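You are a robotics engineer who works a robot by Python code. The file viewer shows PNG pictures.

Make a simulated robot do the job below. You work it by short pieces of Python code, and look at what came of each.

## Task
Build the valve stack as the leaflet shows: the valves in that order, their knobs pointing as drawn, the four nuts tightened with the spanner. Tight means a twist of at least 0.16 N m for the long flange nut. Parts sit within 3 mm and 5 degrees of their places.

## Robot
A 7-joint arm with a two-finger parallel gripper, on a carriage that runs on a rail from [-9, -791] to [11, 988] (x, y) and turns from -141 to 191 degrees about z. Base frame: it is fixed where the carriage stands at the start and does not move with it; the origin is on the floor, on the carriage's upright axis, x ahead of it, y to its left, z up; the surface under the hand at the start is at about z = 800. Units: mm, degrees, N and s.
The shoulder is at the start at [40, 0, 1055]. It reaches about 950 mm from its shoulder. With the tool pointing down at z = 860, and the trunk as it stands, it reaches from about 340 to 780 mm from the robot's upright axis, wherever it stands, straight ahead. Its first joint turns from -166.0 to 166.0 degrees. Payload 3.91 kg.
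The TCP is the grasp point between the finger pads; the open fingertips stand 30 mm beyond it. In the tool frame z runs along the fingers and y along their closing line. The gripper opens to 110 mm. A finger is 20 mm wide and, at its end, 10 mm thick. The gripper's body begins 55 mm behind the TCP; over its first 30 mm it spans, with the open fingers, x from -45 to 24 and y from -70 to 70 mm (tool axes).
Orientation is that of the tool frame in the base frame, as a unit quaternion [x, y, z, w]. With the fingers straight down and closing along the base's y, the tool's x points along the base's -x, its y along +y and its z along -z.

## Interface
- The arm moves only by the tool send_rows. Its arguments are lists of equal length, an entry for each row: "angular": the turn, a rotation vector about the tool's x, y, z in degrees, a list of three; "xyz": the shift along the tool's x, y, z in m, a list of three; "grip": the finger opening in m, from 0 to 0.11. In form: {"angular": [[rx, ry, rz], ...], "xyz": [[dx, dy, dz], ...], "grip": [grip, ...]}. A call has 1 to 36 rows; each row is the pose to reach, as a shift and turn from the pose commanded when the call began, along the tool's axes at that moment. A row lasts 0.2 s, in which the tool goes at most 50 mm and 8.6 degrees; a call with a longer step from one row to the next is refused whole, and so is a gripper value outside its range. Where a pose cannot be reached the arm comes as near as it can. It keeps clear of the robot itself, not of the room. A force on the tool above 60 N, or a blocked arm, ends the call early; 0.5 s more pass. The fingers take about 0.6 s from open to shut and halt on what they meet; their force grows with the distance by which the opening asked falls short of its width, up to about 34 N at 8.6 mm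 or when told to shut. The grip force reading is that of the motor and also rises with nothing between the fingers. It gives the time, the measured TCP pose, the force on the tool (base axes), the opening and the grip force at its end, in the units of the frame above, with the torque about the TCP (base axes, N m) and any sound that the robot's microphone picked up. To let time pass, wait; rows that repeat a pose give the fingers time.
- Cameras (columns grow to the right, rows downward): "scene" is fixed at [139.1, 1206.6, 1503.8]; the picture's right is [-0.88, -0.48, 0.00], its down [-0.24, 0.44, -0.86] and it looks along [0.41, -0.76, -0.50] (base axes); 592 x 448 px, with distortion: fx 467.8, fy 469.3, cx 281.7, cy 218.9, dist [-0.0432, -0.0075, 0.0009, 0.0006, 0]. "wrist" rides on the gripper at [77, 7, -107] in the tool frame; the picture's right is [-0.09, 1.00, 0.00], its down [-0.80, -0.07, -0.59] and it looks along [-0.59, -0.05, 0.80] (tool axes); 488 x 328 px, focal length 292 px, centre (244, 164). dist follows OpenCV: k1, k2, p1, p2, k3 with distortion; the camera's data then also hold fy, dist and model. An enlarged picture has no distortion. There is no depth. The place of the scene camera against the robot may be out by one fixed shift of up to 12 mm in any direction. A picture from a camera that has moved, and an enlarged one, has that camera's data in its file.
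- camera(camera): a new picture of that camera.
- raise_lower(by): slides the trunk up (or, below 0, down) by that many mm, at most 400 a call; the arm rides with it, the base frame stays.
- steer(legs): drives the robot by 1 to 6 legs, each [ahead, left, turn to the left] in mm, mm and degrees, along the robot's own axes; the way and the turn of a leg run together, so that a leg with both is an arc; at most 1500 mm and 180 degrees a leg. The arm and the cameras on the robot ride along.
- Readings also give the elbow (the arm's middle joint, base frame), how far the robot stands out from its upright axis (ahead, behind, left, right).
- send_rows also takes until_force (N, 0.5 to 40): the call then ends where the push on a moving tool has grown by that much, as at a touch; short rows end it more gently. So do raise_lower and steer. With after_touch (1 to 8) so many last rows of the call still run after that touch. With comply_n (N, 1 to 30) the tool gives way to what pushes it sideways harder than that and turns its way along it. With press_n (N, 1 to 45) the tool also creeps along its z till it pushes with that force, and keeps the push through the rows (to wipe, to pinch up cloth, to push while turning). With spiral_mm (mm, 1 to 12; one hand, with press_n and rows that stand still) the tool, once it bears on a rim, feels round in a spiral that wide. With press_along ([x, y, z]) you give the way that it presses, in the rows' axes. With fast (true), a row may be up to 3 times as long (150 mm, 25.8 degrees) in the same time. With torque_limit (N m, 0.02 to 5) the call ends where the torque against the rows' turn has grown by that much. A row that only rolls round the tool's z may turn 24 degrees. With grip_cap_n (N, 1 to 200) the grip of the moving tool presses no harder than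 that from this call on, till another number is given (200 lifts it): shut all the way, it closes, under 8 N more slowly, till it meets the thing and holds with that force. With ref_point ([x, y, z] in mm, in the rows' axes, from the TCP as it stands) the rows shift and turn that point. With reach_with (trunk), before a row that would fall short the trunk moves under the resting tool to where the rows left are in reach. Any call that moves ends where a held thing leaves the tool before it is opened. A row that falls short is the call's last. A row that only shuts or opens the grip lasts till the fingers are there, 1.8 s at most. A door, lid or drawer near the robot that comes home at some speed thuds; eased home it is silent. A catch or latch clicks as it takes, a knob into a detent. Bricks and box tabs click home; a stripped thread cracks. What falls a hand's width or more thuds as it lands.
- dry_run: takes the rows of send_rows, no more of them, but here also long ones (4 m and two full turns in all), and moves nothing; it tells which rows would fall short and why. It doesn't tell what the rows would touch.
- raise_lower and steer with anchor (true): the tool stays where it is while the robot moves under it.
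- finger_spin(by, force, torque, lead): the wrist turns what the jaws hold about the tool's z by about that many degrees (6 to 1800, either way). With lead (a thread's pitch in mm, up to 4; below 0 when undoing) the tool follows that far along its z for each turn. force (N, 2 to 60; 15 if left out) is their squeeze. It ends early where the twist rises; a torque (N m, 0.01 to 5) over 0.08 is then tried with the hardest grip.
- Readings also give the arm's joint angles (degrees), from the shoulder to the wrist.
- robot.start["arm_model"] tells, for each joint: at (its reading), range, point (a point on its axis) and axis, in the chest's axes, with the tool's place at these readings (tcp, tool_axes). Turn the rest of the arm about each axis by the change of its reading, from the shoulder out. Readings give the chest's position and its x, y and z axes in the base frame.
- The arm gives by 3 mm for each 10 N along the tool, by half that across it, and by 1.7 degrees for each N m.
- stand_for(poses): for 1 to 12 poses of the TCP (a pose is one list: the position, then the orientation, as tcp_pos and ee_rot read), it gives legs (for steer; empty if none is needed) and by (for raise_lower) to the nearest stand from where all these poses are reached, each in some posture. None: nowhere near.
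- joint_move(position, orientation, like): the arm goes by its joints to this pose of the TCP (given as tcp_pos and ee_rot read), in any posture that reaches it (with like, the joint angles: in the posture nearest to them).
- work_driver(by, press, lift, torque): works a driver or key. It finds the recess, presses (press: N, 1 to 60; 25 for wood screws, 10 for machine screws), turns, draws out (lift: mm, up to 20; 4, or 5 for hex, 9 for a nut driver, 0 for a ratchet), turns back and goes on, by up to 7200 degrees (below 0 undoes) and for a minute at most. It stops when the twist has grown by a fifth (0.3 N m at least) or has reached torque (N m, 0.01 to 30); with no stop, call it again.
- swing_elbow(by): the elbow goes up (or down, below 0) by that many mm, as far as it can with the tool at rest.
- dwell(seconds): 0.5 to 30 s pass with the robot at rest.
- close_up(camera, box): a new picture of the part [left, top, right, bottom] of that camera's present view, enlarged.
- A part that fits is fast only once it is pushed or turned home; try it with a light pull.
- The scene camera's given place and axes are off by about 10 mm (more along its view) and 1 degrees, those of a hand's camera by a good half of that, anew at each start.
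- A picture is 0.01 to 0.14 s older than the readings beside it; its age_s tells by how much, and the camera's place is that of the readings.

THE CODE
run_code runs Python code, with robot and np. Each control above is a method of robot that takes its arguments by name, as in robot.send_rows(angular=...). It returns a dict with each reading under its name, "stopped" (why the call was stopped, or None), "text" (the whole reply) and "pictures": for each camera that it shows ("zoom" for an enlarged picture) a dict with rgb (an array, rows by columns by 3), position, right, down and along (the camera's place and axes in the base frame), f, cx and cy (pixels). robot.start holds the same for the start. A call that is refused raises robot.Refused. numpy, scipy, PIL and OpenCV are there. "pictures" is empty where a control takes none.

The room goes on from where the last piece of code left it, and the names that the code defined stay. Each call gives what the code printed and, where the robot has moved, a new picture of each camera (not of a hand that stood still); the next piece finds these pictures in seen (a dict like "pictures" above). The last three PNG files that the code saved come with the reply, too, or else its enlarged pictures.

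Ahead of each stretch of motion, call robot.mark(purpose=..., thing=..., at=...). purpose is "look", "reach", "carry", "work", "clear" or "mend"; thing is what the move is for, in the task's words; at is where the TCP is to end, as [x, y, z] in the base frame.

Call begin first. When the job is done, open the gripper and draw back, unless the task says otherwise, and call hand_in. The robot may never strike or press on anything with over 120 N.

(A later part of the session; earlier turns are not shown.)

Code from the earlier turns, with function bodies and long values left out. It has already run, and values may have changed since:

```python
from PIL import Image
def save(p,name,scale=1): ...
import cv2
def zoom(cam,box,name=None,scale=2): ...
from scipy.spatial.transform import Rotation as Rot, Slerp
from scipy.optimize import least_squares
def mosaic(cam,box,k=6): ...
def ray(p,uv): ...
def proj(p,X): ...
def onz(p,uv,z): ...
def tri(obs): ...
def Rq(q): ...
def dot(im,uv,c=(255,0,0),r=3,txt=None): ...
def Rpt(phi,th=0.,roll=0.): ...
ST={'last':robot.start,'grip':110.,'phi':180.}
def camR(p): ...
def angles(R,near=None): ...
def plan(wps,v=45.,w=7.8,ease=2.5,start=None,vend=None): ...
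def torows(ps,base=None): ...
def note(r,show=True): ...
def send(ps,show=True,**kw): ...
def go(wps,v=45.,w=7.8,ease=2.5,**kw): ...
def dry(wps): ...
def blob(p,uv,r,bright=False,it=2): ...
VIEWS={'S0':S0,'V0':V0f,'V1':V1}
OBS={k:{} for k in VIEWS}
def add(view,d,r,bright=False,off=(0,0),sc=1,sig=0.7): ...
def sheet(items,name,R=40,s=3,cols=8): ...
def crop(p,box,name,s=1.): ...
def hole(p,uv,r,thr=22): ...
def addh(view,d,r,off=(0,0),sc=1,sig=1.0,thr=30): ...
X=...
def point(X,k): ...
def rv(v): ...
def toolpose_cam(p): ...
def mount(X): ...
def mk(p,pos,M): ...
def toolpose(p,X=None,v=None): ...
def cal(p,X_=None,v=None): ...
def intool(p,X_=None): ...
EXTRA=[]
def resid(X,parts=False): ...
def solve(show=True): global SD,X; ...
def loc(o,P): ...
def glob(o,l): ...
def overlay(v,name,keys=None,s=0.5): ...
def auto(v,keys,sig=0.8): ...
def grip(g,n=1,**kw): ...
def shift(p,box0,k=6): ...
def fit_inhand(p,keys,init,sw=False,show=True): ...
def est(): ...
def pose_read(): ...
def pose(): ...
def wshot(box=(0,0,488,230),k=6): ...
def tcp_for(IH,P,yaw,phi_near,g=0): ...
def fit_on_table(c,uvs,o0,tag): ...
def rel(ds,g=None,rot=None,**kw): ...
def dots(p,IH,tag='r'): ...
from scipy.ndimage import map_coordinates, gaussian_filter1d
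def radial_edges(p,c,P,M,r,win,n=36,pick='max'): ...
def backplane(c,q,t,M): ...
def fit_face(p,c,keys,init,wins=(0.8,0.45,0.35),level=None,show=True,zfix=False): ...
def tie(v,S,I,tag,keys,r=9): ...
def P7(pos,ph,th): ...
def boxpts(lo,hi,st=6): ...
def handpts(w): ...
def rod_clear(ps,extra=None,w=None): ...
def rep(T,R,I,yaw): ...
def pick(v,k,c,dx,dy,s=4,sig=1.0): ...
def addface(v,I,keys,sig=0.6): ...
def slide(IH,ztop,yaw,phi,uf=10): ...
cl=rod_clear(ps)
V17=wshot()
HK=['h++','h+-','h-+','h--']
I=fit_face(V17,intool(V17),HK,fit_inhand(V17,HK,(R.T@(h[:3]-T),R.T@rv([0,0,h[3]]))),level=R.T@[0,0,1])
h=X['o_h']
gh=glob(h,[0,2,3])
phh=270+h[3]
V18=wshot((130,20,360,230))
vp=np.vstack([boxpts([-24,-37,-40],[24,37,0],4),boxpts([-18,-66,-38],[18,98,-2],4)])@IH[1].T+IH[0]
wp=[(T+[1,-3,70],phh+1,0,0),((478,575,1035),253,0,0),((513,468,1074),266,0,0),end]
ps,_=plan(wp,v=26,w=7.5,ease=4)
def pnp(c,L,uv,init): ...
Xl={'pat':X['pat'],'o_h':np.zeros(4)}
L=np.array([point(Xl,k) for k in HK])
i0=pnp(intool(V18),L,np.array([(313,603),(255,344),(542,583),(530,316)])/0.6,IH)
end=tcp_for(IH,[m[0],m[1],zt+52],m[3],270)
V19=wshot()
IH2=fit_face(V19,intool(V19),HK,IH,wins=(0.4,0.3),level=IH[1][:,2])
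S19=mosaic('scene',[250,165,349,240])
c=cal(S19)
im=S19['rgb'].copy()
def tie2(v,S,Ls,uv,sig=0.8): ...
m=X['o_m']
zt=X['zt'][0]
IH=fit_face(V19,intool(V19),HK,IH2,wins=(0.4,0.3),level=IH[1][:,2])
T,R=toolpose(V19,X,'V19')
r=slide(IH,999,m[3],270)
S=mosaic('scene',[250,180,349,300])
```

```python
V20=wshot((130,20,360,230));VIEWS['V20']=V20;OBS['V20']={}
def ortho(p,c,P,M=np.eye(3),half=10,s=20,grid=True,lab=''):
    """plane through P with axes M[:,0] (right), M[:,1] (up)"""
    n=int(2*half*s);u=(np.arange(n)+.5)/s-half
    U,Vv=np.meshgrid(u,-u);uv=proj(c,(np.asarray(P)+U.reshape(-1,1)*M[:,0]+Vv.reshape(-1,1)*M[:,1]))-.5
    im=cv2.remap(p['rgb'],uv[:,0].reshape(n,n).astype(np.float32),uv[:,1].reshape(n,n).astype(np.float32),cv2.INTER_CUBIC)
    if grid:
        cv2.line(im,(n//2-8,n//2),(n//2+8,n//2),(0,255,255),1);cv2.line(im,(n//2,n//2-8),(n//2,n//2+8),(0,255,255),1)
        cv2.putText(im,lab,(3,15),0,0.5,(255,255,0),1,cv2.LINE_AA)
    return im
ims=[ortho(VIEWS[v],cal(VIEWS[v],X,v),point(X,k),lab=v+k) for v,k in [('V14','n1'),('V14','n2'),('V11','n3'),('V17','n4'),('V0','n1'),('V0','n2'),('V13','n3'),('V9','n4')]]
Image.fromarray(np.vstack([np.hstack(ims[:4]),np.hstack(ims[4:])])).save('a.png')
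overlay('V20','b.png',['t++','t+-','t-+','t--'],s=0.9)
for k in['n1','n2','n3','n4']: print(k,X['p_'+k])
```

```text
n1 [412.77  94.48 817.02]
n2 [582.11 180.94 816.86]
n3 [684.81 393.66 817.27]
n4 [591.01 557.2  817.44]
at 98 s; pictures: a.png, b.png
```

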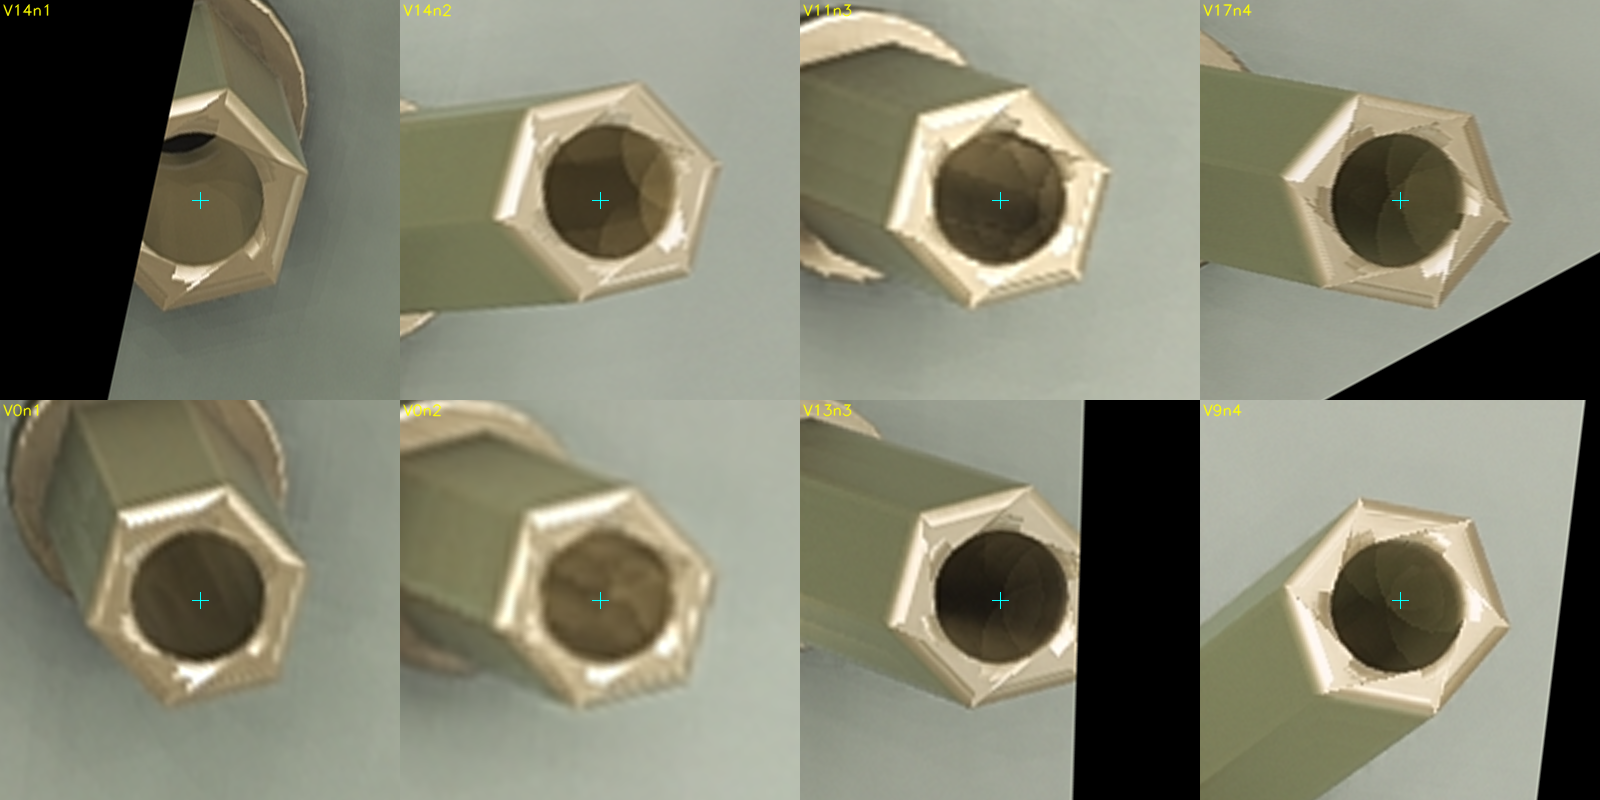

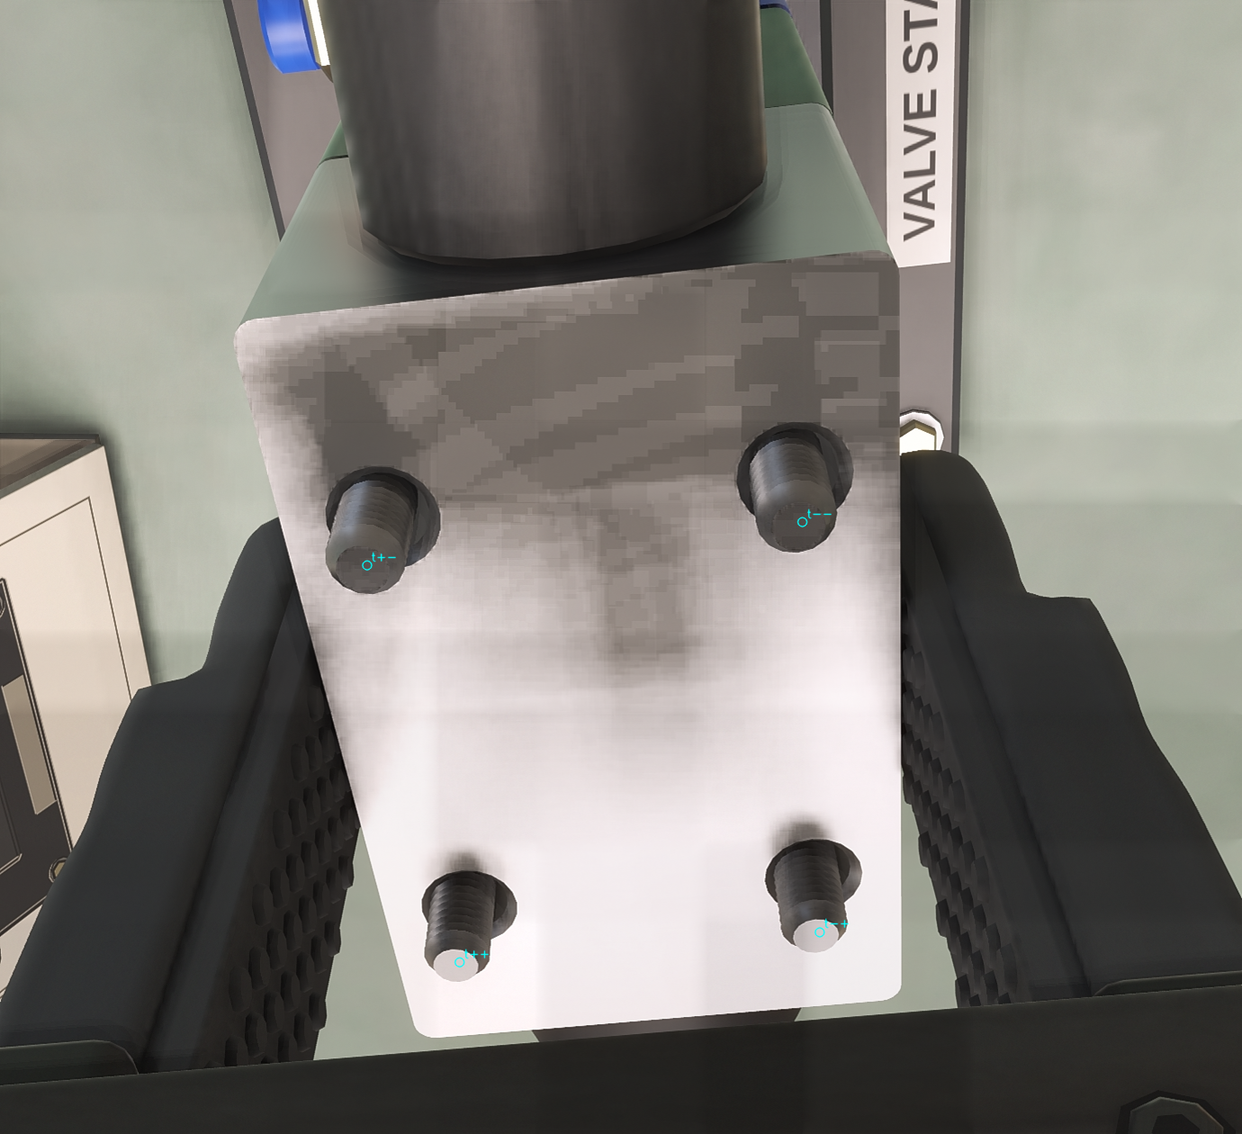

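```python
add('V20',{'t++':(456,965),'t-+':(815.5,935.5),'t+-':(364,565.5),'t--':(797,525)},0,sc=1/0.9,sig=1.5)
solve(False);m=X['o_m'];zt=X['zt'][0];T,R=toolpose(V20,X,'V20')
IH=fit_face(V20,intool(V20),HK,IH,wins=(0.35,0.3),level=R.T@[0,0,1]);rep(T,R,IH,m[3])
NPH={'n1':195.,'n2':193.5,'n3':194.7,'n4':170.6}
def sdbox(Q,lo,hi): return np.linalg.norm(np.maximum(np.maximum(np.array(lo)-Q,Q-np.array(hi)),0),axis=1)
def stack_dist(Q,nuts=True):
    m=X['o_m'];L=(Q-m[:3])@rv([0,0,m[3]]);ds=[]
    for lo,hi in [([-24.5,-37.5,0],[24.5,37.5,160]),([-16,-86,4],[16,-37,36]),([-14,37,46],[14,70,74]),([-14,-46,86],[14,46,114]),([-18,-66,122],[18,56,158]),([-12,56,128],[12,99,152]),([-42,-52,-40],[62,52,0]),([-66,-81,-40],[66,81,-26])]:
        ds.append(sdbox(L,lo,hi))
    for sx in(-1,1):
        for sy in(-1,1):
            ds.append(np.hypot(np.maximum(np.hypot(L[:,0]-16*sx,L[:,1]-20.25*sy)-(6 if nuts else 3),0),np.maximum(np.maximum(L[:,2]-(178 if nuts else 168),160-L[:,2]),0)))
    n=np.array([-np.cos(np.radians(28)),0,np.sin(np.radians(28))])
    ds.append(np.hypot(np.hypot(np.maximum((Q-[637,0,800])@n,0),np.maximum(475-Q[:,1],0)),np.maximum(Q[:,2]-1060,0)))
    return np.min(ds,0)
def clear(ps,extra=None,w=None,nuts=True):
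    out=[]
    for T,R,g in ps:
        P=handpts(g if w is None else w)
        if extra is not None: P=np.vstack([P,extra])
        out.append(stack_dist(T+P@R.T,nuts).min())
    return np.round(out)
robot.mark(purpose='clear',thing='hand valve',at=[530,430,1055])
grip(64)
T,R=pose();n=X['p_n4'];gn=np.r_[n[:2],n[2]+18]
wp=[(T+[1,2,42],268,0,64),((555,470,1066),240,0,50),((596,556,1010),185,0,32),(gn+[0,0,42],NPH['n4'],0,30)]
ps,_=plan(wp,v=42,w=7.8,ease=3);cl=clear(ps,nuts=False);print(len(ps),cl);assert cl.min()>=6
robot.mark(purpose='reach',thing='long flange nut',at=[float(a) for a in gn])
r=go(wp,v=42,w=7.8,ease=3);assert not r['stopped']
note(robot.dwell(seconds=0.5))
V21=wshot((160,20,330,200));save(V21,'a.png')
Image.fromarray(ortho(V21,cal(V21),n,half=12,s=30)).save('b.png')
```

```text
face [ 1.62 -0.02  2.73] rad [3.5  4.45] n 131 med 0.016898780880122644
top [524.35 422.38 999.64] bottom [524.47 422.48 959.64] tilt [ 0.15 -0.18  0.12] rods [524.93 422.14 839.61  -0.7 ]
t 99.2 tcp [525.4, 425.4, 1003.0] ang [269.19  -0.41   0.08] F [-1.1, -0.1, 0.2] M [-0.02, -0.02, 0.0] w 64.2 0.1 J [7.1, 21.3, 11.4, 106.4, -4.6, 52.7, -82.9] stop: None
   mean force: [0.11, -0.16, -1.97] | joints allow a turn about the tool's z of: [310.0, -140.0]
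18 [ 7.  7. 18. 23. 30. 38. 39. 40. 38. 41. 49. 51. 51. 45. 26. 16.  6.  5.]
Traceback (most recent call last):
  File "code50", line 27, in <module>
    ps,_=plan(wp,v=42,w=7.8,ease=3);cl=clear(ps,nuts=False);print(len(ps),cl);assert cl.min()>=6
                                                                                     ^^^^^^^^^^^
AssertionError
at 99 s; pictures: scene, wrist
```

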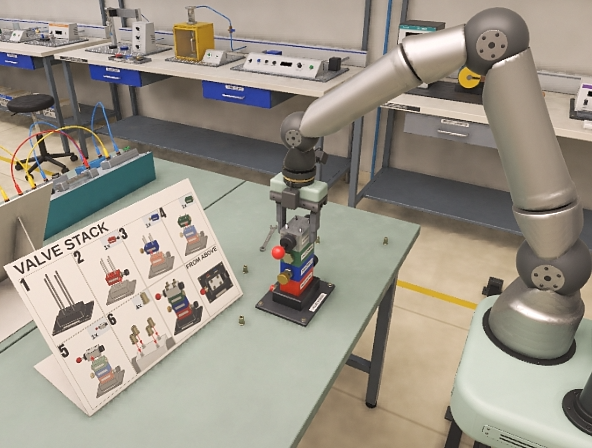

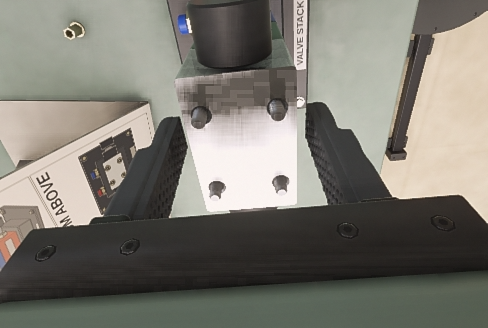

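```python
def handpts(w):
    a=np.linspace(0,2*np.pi,36,endpoint=False)
    cyl=np.vstack([np.c_[43*np.cos(a),43*np.sin(a),0*a+z] for z in np.arange(-240,-95,8.)])
    hw=max(58,w/2+17)
    P=[boxpts([-24,-hw,-100],[24,hw,-55]),boxpts([-45,-22,-100],[-24,22,-55]),cyl,boxpts([72,-8,-147],[108,22,-108]),boxpts([38,-5,-130],[75,15,-115])]
    for s in(-1,1):
        for lo,hi in[([-10,w/2,5],[10,w/2+11,30]),([-12,w/2,-55],[12,w/2+17,5])]:
            q=boxpts(lo,hi,4);q[:,1]*=s;P.append(q)
    return np.vstack(P)
ps,_=plan(wp,v=42,w=7.8,ease=3);cl=clear(ps,nuts=False);print(len(ps),cl,clear([(gn,Rpt(NPH['n4']),30)]));assert cl.min()>=6
robot.mark(purpose='reach',thing='long flange nut',at=[float(a) for a in gn])
r=go(wp,v=42,w=7.8,ease=3);assert not r['stopped']
note(robot.dwell(seconds=0.5))
V21=wshot((160,20,330,200));save(V21,'a.png')
Image.fromarray(ortho(V21,cal(V21),n,half=12,s=30)).save('b.png')
```

```text
18 [ 7.  7. 18. 23. 30. 38. 39. 40. 38. 41. 49. 51. 51. 45. 28. 24. 21. 20.] [21.]
t 103.3 tcp [590.3, 558.4, 875.0] ang [170.6    0.04  -0.46] F [-0.4, -0.5, 0.7] M [0.03, 0.0, 0.04] w 30.8 0.1 J [-18.3, 42.6, -3.7, 92.4, 4.2, 44.9, 22.0] stop: None
   joints allow a turn about the tool's z of: [190.0, -240.0]
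t 103.8 tcp [590.4, 558.5, 874.7] ang [170.71   0.04  -0.46] F [-0.5, 0.2, -0.6] M [0.01, 0.0, 0.02] w 30.8 0.1 J [-18.3, 42.7, -3.7, 92.3, 4.1, 45.1, 22.0] stop: None
   mean force: [-0.23, -0.05, 0.13]
at 104 s; pictures: scene, wrist, a.png, b.png
```

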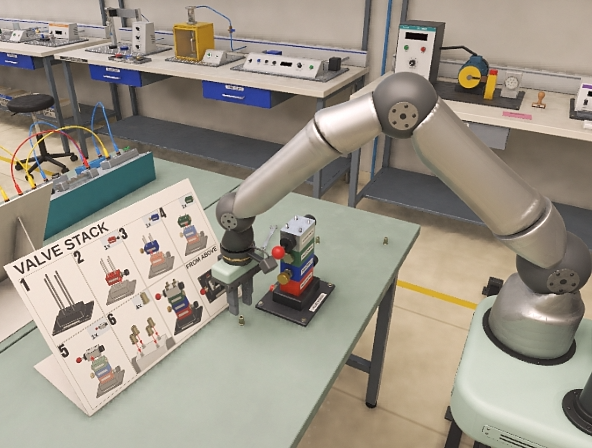

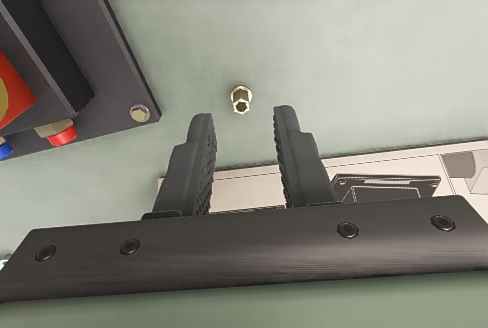

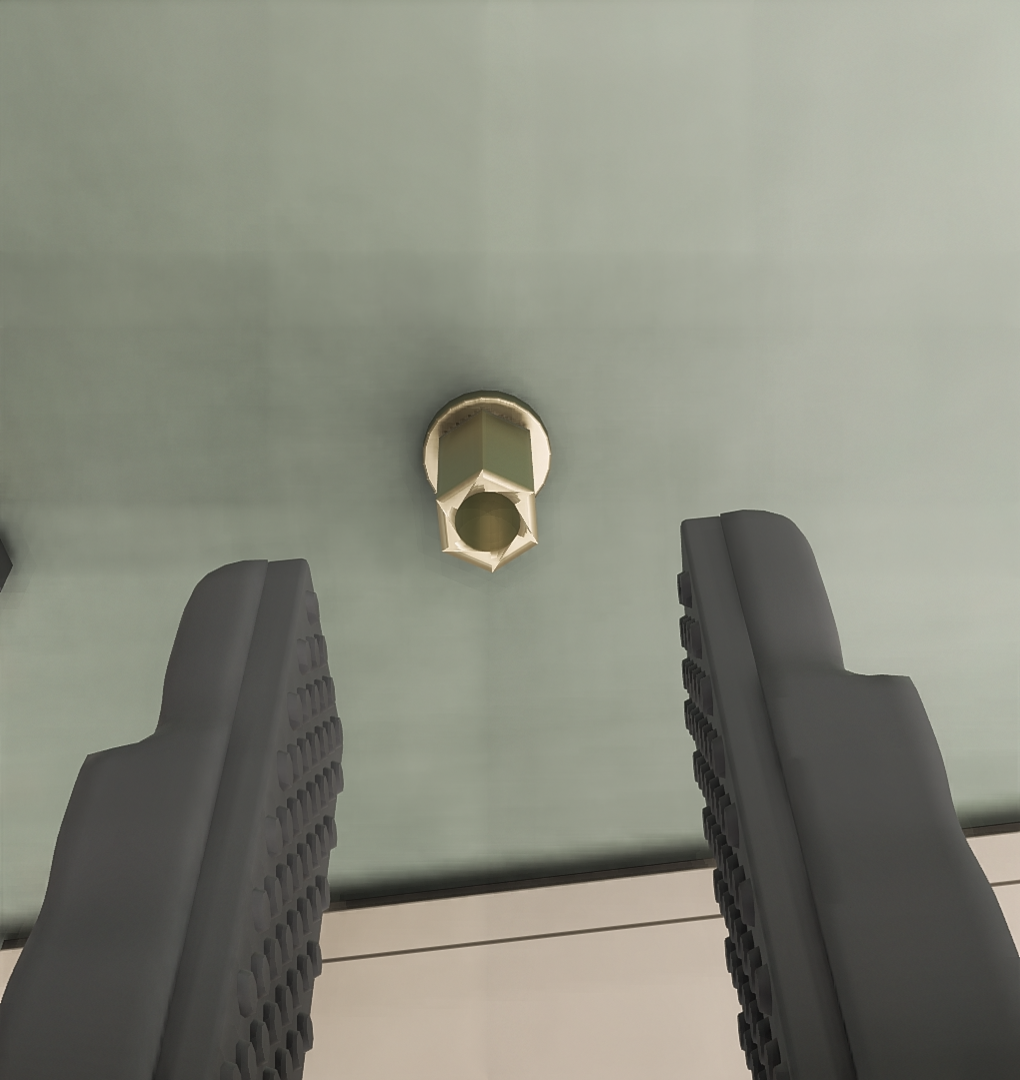

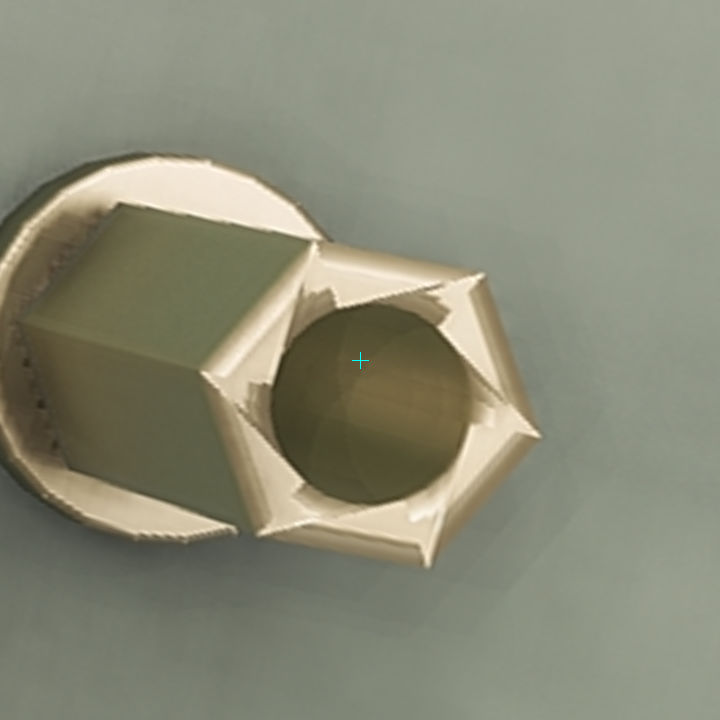

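```python
def fit_circle(p,c,P,M,r,wins=(1.2,0.5,0.3),free_r=True,show=True):
    P=np.array(P,float)
    for win in wins:
        q,g=radial_edges(p,c,P,M,r,win,n=72);L=backplane(c,q,P,M)[:,:2]
        s=least_squares(lambda x:np.r_[(np.linalg.norm(L-x[:2],axis=1)-x[2])/0.04,(x[2]-r)/(0.15 if free_r else 1e-3)],[0,0,r],loss='cauchy')
        P=P+M[:,:2]@s.x[:2]
    if show: print('circle',P,'r',round(s.x[2],3),'n',len(q),'med',round(np.median(abs(s.fun))*0.04,3))
    return P,s.x[2]
def dark_center(p,c,P,M=np.eye(3),rad=3.3,half=8):
    s=10;im=cv2.cvtColor(ortho(p,c,P,M,half=half,s=s,grid=False),cv2.COLOR_RGB2GRAY).astype(np.float32)
    n=int(2*(rad+1.2)*s)//2*2+1;yy,xx=np.mgrid[:n,:n]-n//2;d=np.hypot(xx,yy)/s
    ring=((d>rad+.15)&(d<rad+1.1));inn=((d<rad-.15)&(d>rad-1.1));k=ring/ring.sum()-inn/inn.sum()
    R=cv2.filter2D(im,-1,k.astype(np.float32));b=n//2;R=R[b:-b,b:-b];i,j=np.unravel_index(R.argmax(),R.shape)
    return np.asarray(P)+M[:,0]*((j+b+.5)/s-half)-M[:,1]*((i+b+.5)/s-half)
ZN=817.4
def see_nut(p,guess):
    c=cal(p);P=dark_center(p,c,np.r_[guess[:2],ZN]);P,r=fit_circle(p,c,P,np.eye(3),3.3,wins=(0.5,0.3));return P
n=see_nut(V21,X['p_n4']);ST['est']=toolpose(V21);ST['est_t']=ST['last']['t']
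gn=n+[0,0,18]
r=go([(gn,169.8,0,22)],v=14,ease=2);assert not r['stopped']
note(robot.dwell(seconds=0.5))
V22=wshot((200,90,290,200));n=see_nut(V22,n);T,R=toolpose(V22);print('nut top in tool',R.T@(n-T))
save(V22,'a.png',1.5)
```

```text
circle [591.44 555.73 817.4 ] r 3.376 n 72 med 0.018
t 105.0 tcp [590.3, 557.3, 835.9] ang [169.9   -0.12   0.1 ] F [0.0, 0.2, 0.4] M [0.01, 0.03, 0.01] w 22.8 0.0 J [-18.4, 46.7, -4.0, 92.4, 4.2, 41.0, 22.7] stop: None
   joints allow a turn about the tool's z of: [190.0, -240.0]
t 105.5 tcp [590.3, 557.4, 836.3] ang [169.9   -0.12   0.1 ] F [-0.6, 0.1, -0.6] M [-0.03, 0.03, -0.06] w 22.8 0.1 J [-18.4, 46.6, -4.0, 92.4, 4.2, 41.0, 22.7] stop: None
   mean force: [-0.15, -0.07, -0.47]
circle [590.78 557.1  817.4 ] r 3.378 n 72 med 0.012
nut top in tool [-0.6   0.18 18.45]
at 106 s; pictures: scene, wrist, a.png
```

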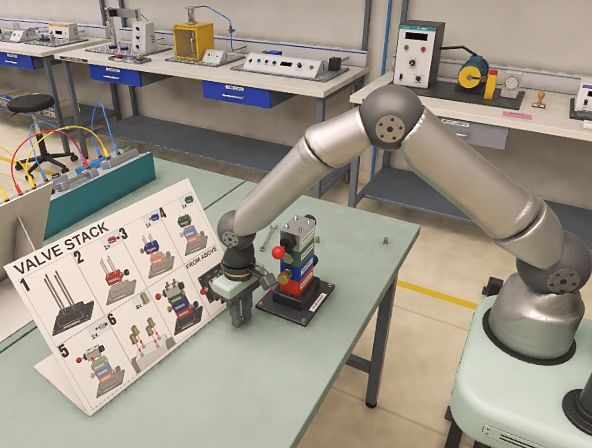

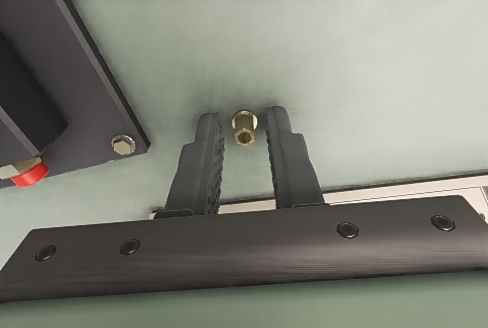

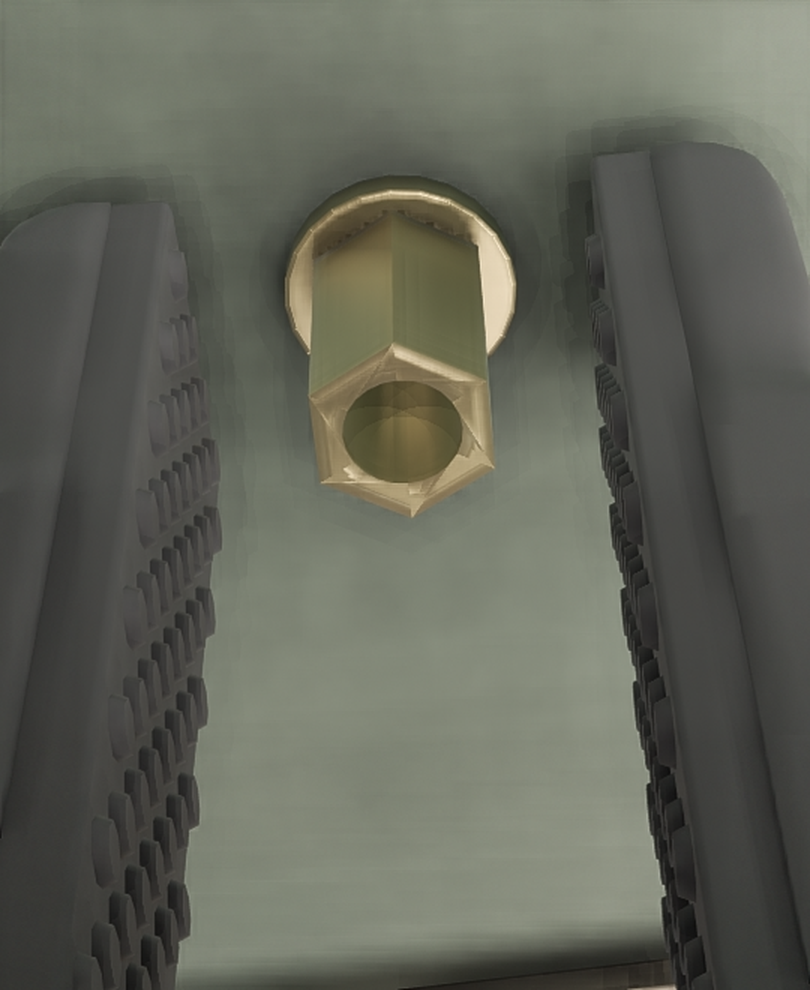

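```python
def trows(xyz,ang=None,g=None,**kw):
    n=len(xyz);g=ST['grip'] if g is None else g;gs=list(g) if np.ndim(g) else [g]*n
    r=robot.send_rows(angular=[[float(a) for a in v] for v in (ang if ang is not None else [[0,0,0]]*n)],xyz=[[float(a)/1000 for a in v] for v in xyz],grip=[float(a)/1000 for a in gs],**kw)
    ST['grip']=gs[-1];return note(r)
trows([(-0.6,0.1,0)]*3,g=[17,17,0])
V23=wshot((200,90,290,200));n=see_nut(V23,n);T,R=toolpose(V23);NI=R.T@(n-T);NA=R.T@[0,0,1.];print('nut top in tool',NI,NA)
save(V23,'a.png',1.5)
```

```text
t 106.7 tcp [590.3, 557.4, 836.3] ang [169.9   -0.12   0.1 ] F [0.5, -0.5, 0.1] M [-0.01, 0.01, 0.0] w 9.1 33.2 J [-18.4, 46.6, -4.0, 92.4, 4.2, 41.0, 22.7] stop: None
   mean force: [-0.19, 0.19, -0.12] | joints allow a turn about the tool's z of: [190.0, -240.0]
circle [590.85 556.92 817.4 ] r 3.386 n 70 med 0.013
nut top in tool [-0.71 -0.03 18.45] [-0. -0. -1.]
at 107 s; pictures: scene, wrist, a.png
```

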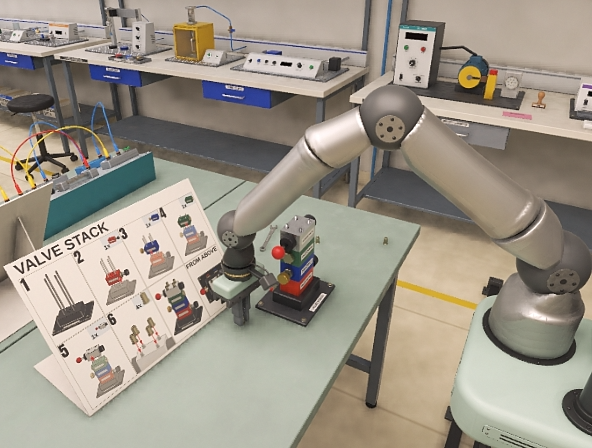

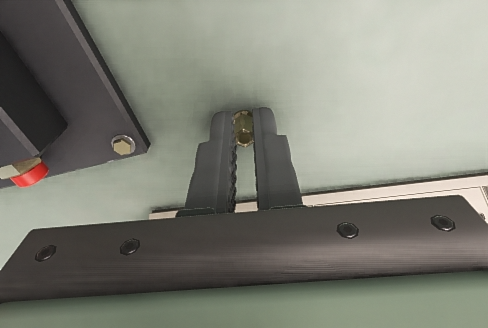

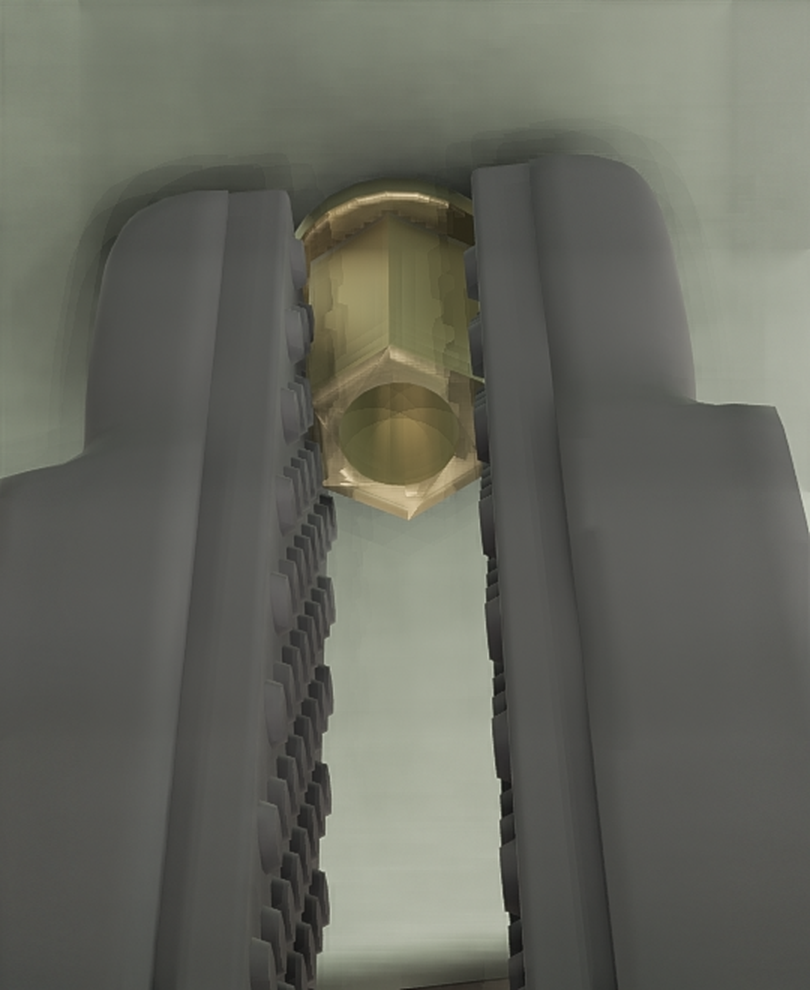

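```python
NH=17.8
def nut_tcp(NI,P,phi): return np.asarray(P,float)-Rpt(phi)@NI
rod=point(X,'t++');hov=nut_tcp(NI,rod+[0,0,8+NH],170);print(rod,hov)
T,R=pose()
wp=[(T+[1,0,105],170,0,0),((572,500,1055),170,0,0),(hov+[3,8,22],170,0,0),(hov,170,0,0)]
ps,_=plan(wp,v=40,ease=3.5);npts=boxpts([-7,-7,18],[7,7,36.5],3);cl=clear(ps,npts,10,nuts=False);print(len(ps),cl);assert cl.min()>=6
robot.mark(purpose='carry',thing='long flange nut',at=[float(a) for a in hov-[0,0,9]])
r=go(wp,v=40,ease=3.5);assert not r['stopped']
note(robot.dwell(seconds=0.5))
V24=wshot((110,0,380,215));VIEWS['V24']=V24;OBS['V24']={};overlay('V24','a.png',['t++','t+-','t-+','t--'],s=0.9)
S24=mosaic('scene',[265,185,330,240]);save(S24,'b.png',2.5)
```

```text
[ 541.2   442.21 1007.57] [ 540.5   442.37 1051.82]
12 [21. 21. 19. 19. 30. 33. 31. 33. 32. 28. 13.  8.]
t 109.6 tcp [541.6, 442.1, 1051.9] ang [169.9   -0.12   0.1 ] F [0.3, -0.6, -0.7] M [-0.02, 0.01, -0.02] w 9.1 34.2 J [-10.1, 20.0, -7.1, 99.3, 2.7, 60.8, 12.2] stop: None
   joints allow a turn about the tool's z of: [210.0, -240.0]
t 110.1 tcp [541.6, 441.8, 1052.3] ang [169.9   -0.12   0.1 ] F [-0.7, -0.1, 0.5] M [0.0, 0.01, -0.02] w 9.1 34.0 J [-10.1, 19.9, -7.1, 99.3, 2.7, 60.8, 12.2] stop: None
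   mean force: [0.08, 0.18, -0.23]
at 110 s; pictures: scene, wrist, a.png, b.png
```

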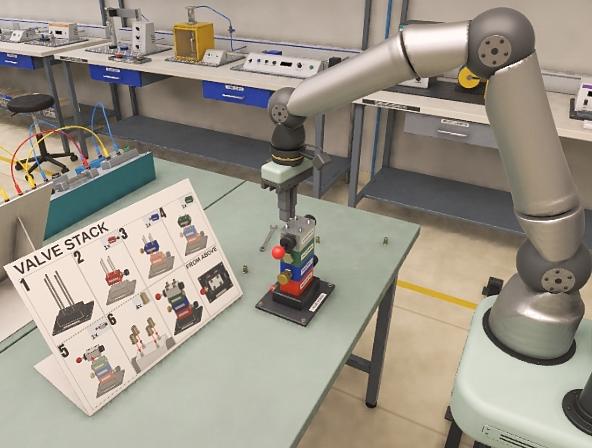

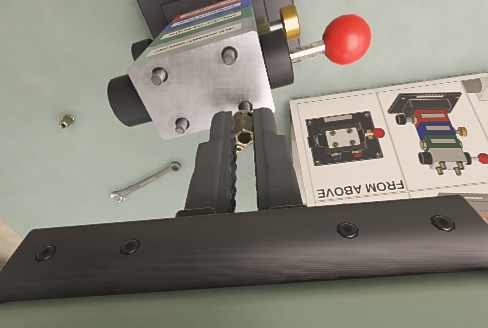

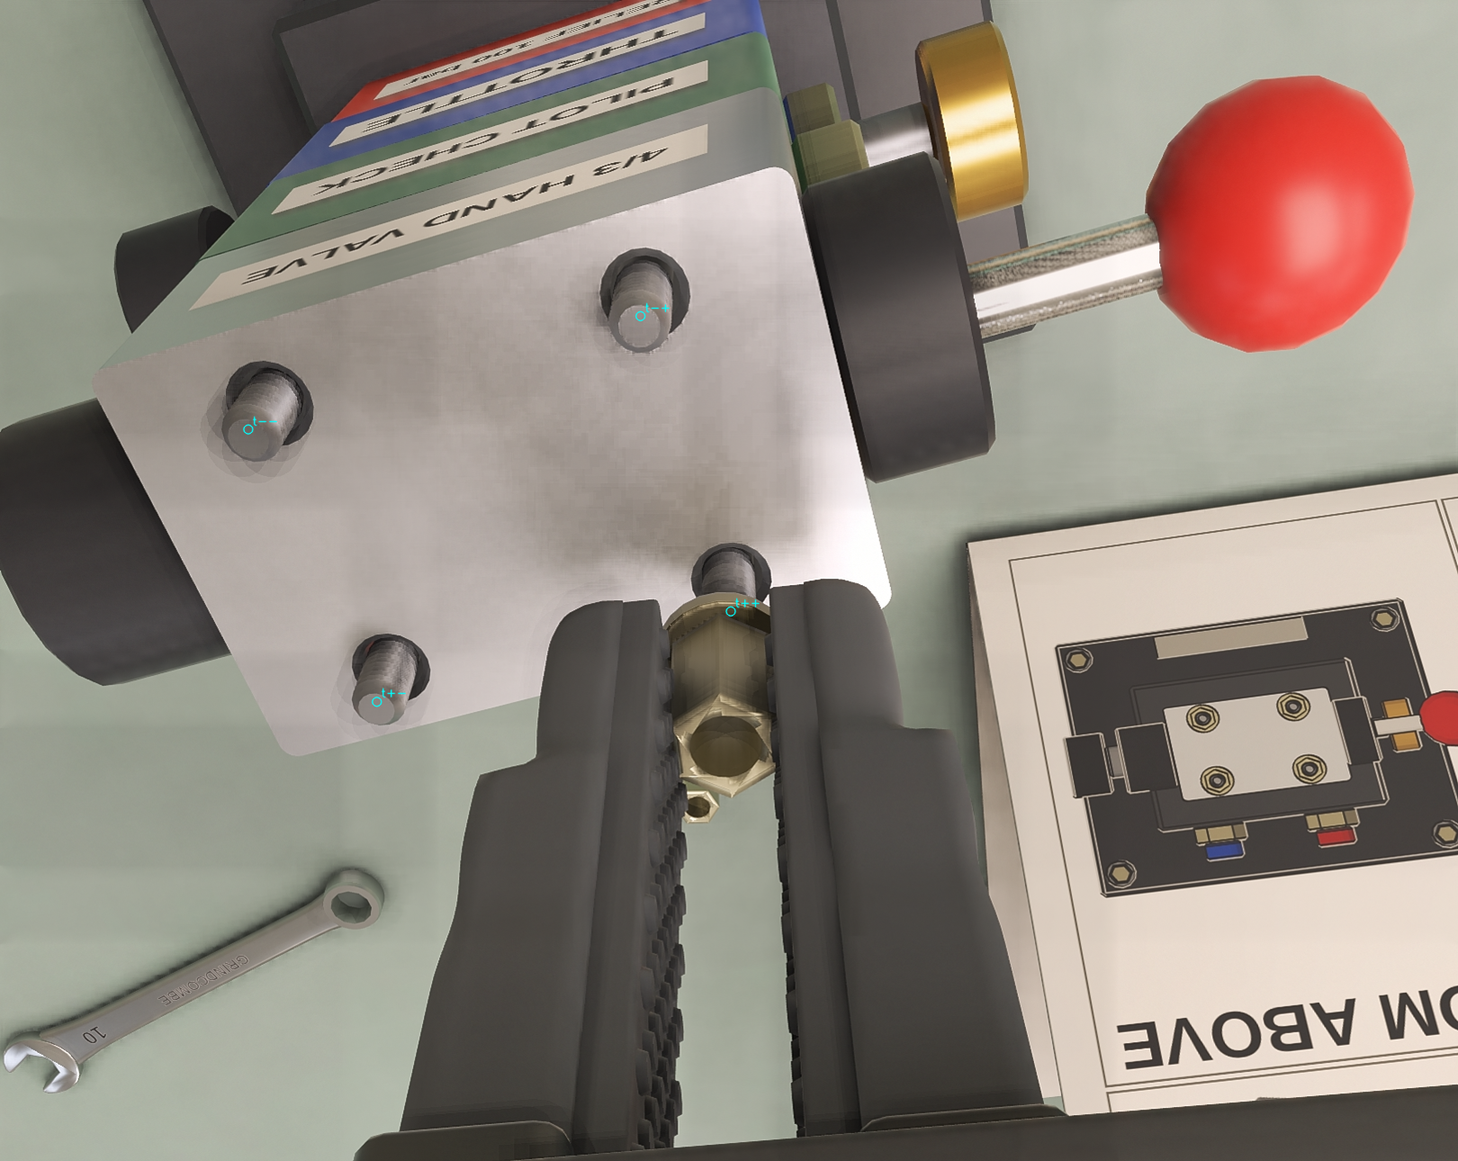

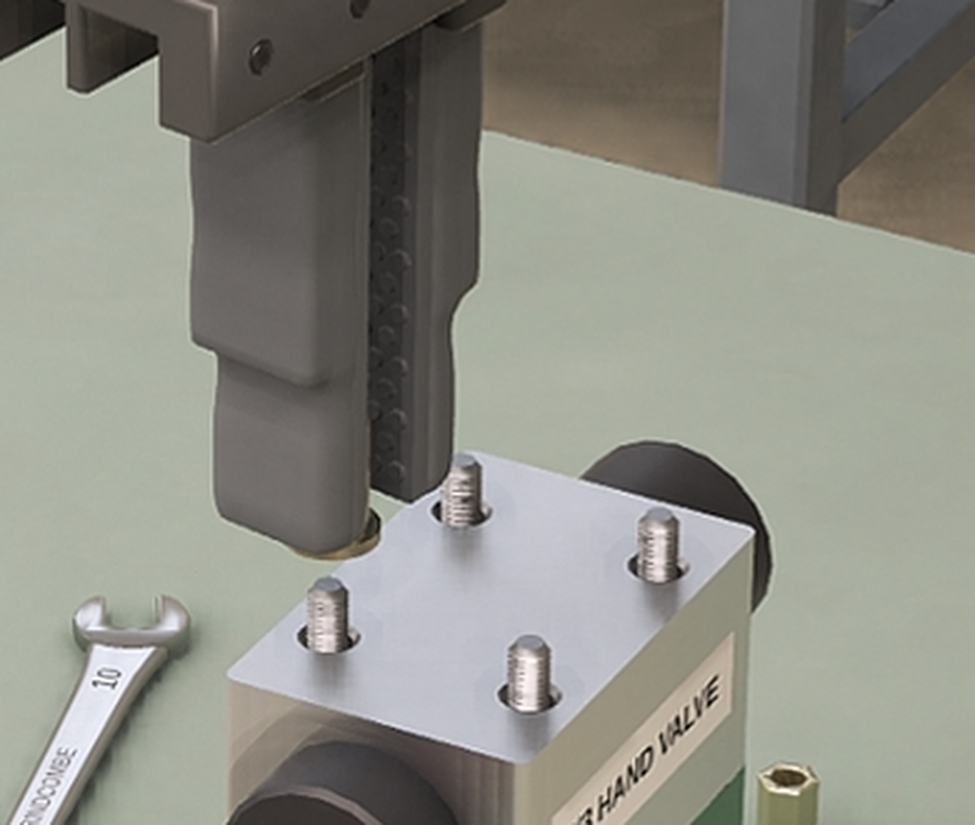

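```python
HV=np.array([524.35,422.38,999.64,m[3]+0.12])
TK=['t++','t+-','t-+','t--']
def grid_init(p,c,keys,o,rng=2.5):
    """coarse xy search of the hole rims by edge strength"""
    g=cv2.GaussianBlur(cv2.cvtColor(p['rgb'],cv2.COLOR_RGB2GRAY).astype(np.float32),(0,0),1.2)
    Xl={'pat':X['pat'],'o_h':o};a=np.linspace(0,2*np.pi,40,endpoint=False);cr=np.c_[np.cos(a),np.sin(a),0*a]
    C=np.array([point(Xl,k) for k in keys]);best=(-1e9,None)
    samp=lambda P:map_coordinates(g,(proj(c,P.reshape(-1,3))[:,::-1]-.5).T,order=1,mode='nearest')
    for dx in np.arange(-rng,rng+.01,0.2):
        for dy in np.arange(-rng,rng+.01,0.2):
            P=C[:,None]+[dx,dy,0];s=np.clip(samp(P+cr*4.7)-samp(P+cr*4.15),-30,60).mean()
            if s>best[0]: best=(s,np.array([dx,dy,0]))
    return best[1]
def see_top(p,keys=HK,show=True):
    c=cal(p);d=grid_init(p,c,keys,HV)
    t,M=fit_face(p,c,keys,(HV[:3]+d,rv([0,0,HV[3]])),wins=(0.45,0.35,0.25,0.25),level=np.array([0,0,1.]),show=show)
    T,R=toolpose(p);dR=rv([0,0,HV[3]-np.degrees(np.arctan2(M[1,0],M[0,0]))])
    T2,R2=HV[:3]+dR@(T-t),dR@R
    if show: print('pose shift',T2-T,'yaw',round(np.degrees(np.arctan2(dR[1,0],dR[0,0])),2))
    ct,cM=mount(X);return T2,R2,mk(p,T2+R2@ct,R2@cM)
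T,R,c=see_top(V24)
ims=[ortho(V24,c,point(X,k),half=6,s=32,lab=k) for k in TK];Xl={'pat':X['pat'],'o_h':HV}
ims2=[ortho(V24,c,point(Xl,k),half=6,s=32,lab=k) for k in HK]
for im in ims: cv2.circle(im,(192,192),int(1.85*32),(0,255,255),1)
for im in ims2: cv2.circle(im,(192,192),int(4.45*32),(0,255,255),1)
Image.fromarray(np.vstack([np.hstack(ims),np.hstack(ims2)])).save('a.png')
ci=intool(V24);Mn=np.stack([[1,0,0],[0,-1,0],[0,0,-1.]],1);NI,_=fit_circle(V24,ci,NI,Mn,3.38,wins=(0.5,0.3))
print('nut bottom',T+R@(NI-NA*NH),'rod',point(X,'t++'),'axis tilt',R@NA)
```

```text
face [525.43 422.13 999.14] rad [3.5  4.45] n 130 med 0.017080993390348187
pose shift [-1.11  0.28  0.5 ] yaw 0.09
circle [-0.72 -0.03 18.45] r 3.383 n 72 med 0.016
nut bottom [ 541.01  441.46 1015.77] rod [ 541.2   442.21 1007.57] axis tilt [0. 0. 1.]
at 110 s; pictures: a.png
```

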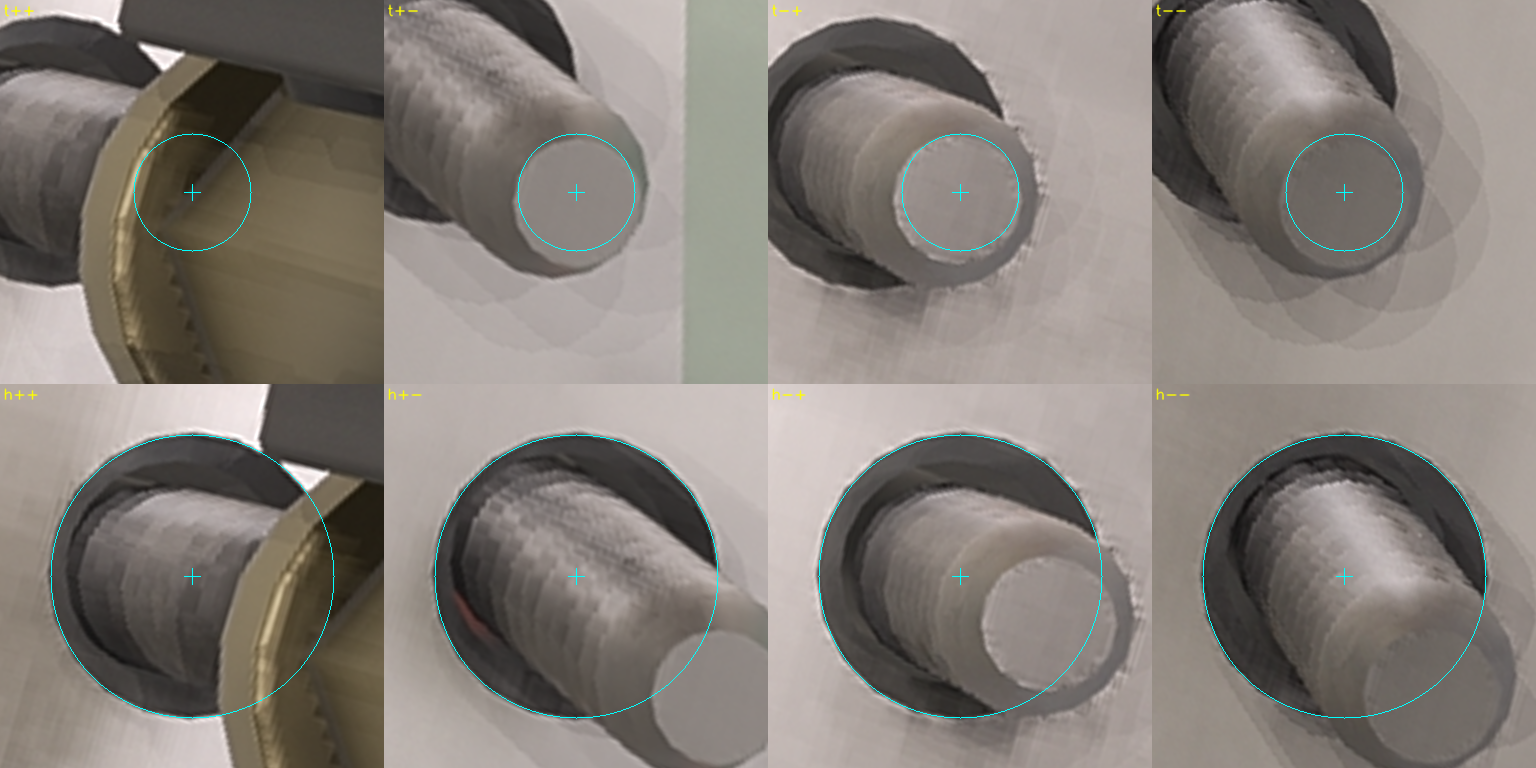

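```python
HV[1]+=0.25
r=rel([(0.55,0.45,-z) for z in (2.5,5,7,8.2,9.2,10.2,11.2,12.2,13.2,14.2)],until_force=3)
V25=wshot((110,0,380,215));T,R,c=see_top(V25)
ci=intool(V25);NI2,_=fit_circle(V25,ci,NI,Mn,3.38,wins=(0.8,0.5,0.3))
print('tool axis',T+R@[0,0,36],'nut bottom',T+R@(NI2-NA*NH),'rod',point(X,'t++'))
save(V25,'a.png',0.8);S=mosaic('scene',[265,185,330,240]);save(S,'b.png',2.5)
```

```text
t 112.2 tcp [542.1, 442.6, 1044.1] ang [169.9   -0.12   0.1 ] F [0.6, 0.2, 0.3] M [-0.01, 0.0, -0.04] w 9.1 33.5 J [-10.0, 20.6, -7.1, 99.9, 2.8, 59.7, 12.1] stop: stopped in row 8: the force on the tool changed by as much as was asked; the commanded pose now lies on the row's line, as far along as the tool got
   joints allow a turn about the tool's z of: [210.0, -240.0] | stopped in row 8: the force on the tool changed by as much as was asked; the commanded pose now lies on the row's line, as far along as the tool got
face [525.82 422.32 999.77] rad [3.5  4.45] n 121 med 0.01762062858957769
pose shift [-1.48  0.31 -0.13] yaw 0.01
circle [-0.69 -0.04 18.45] r 3.372 n 72 med 0.018
tool axis [ 540.97  441.93 1007.31] nut bottom [ 541.63  441.8  1007.06] rod [ 541.2   442.21 1007.57]
at 112 s; pictures: scene, wrist, a.png, b.png
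```

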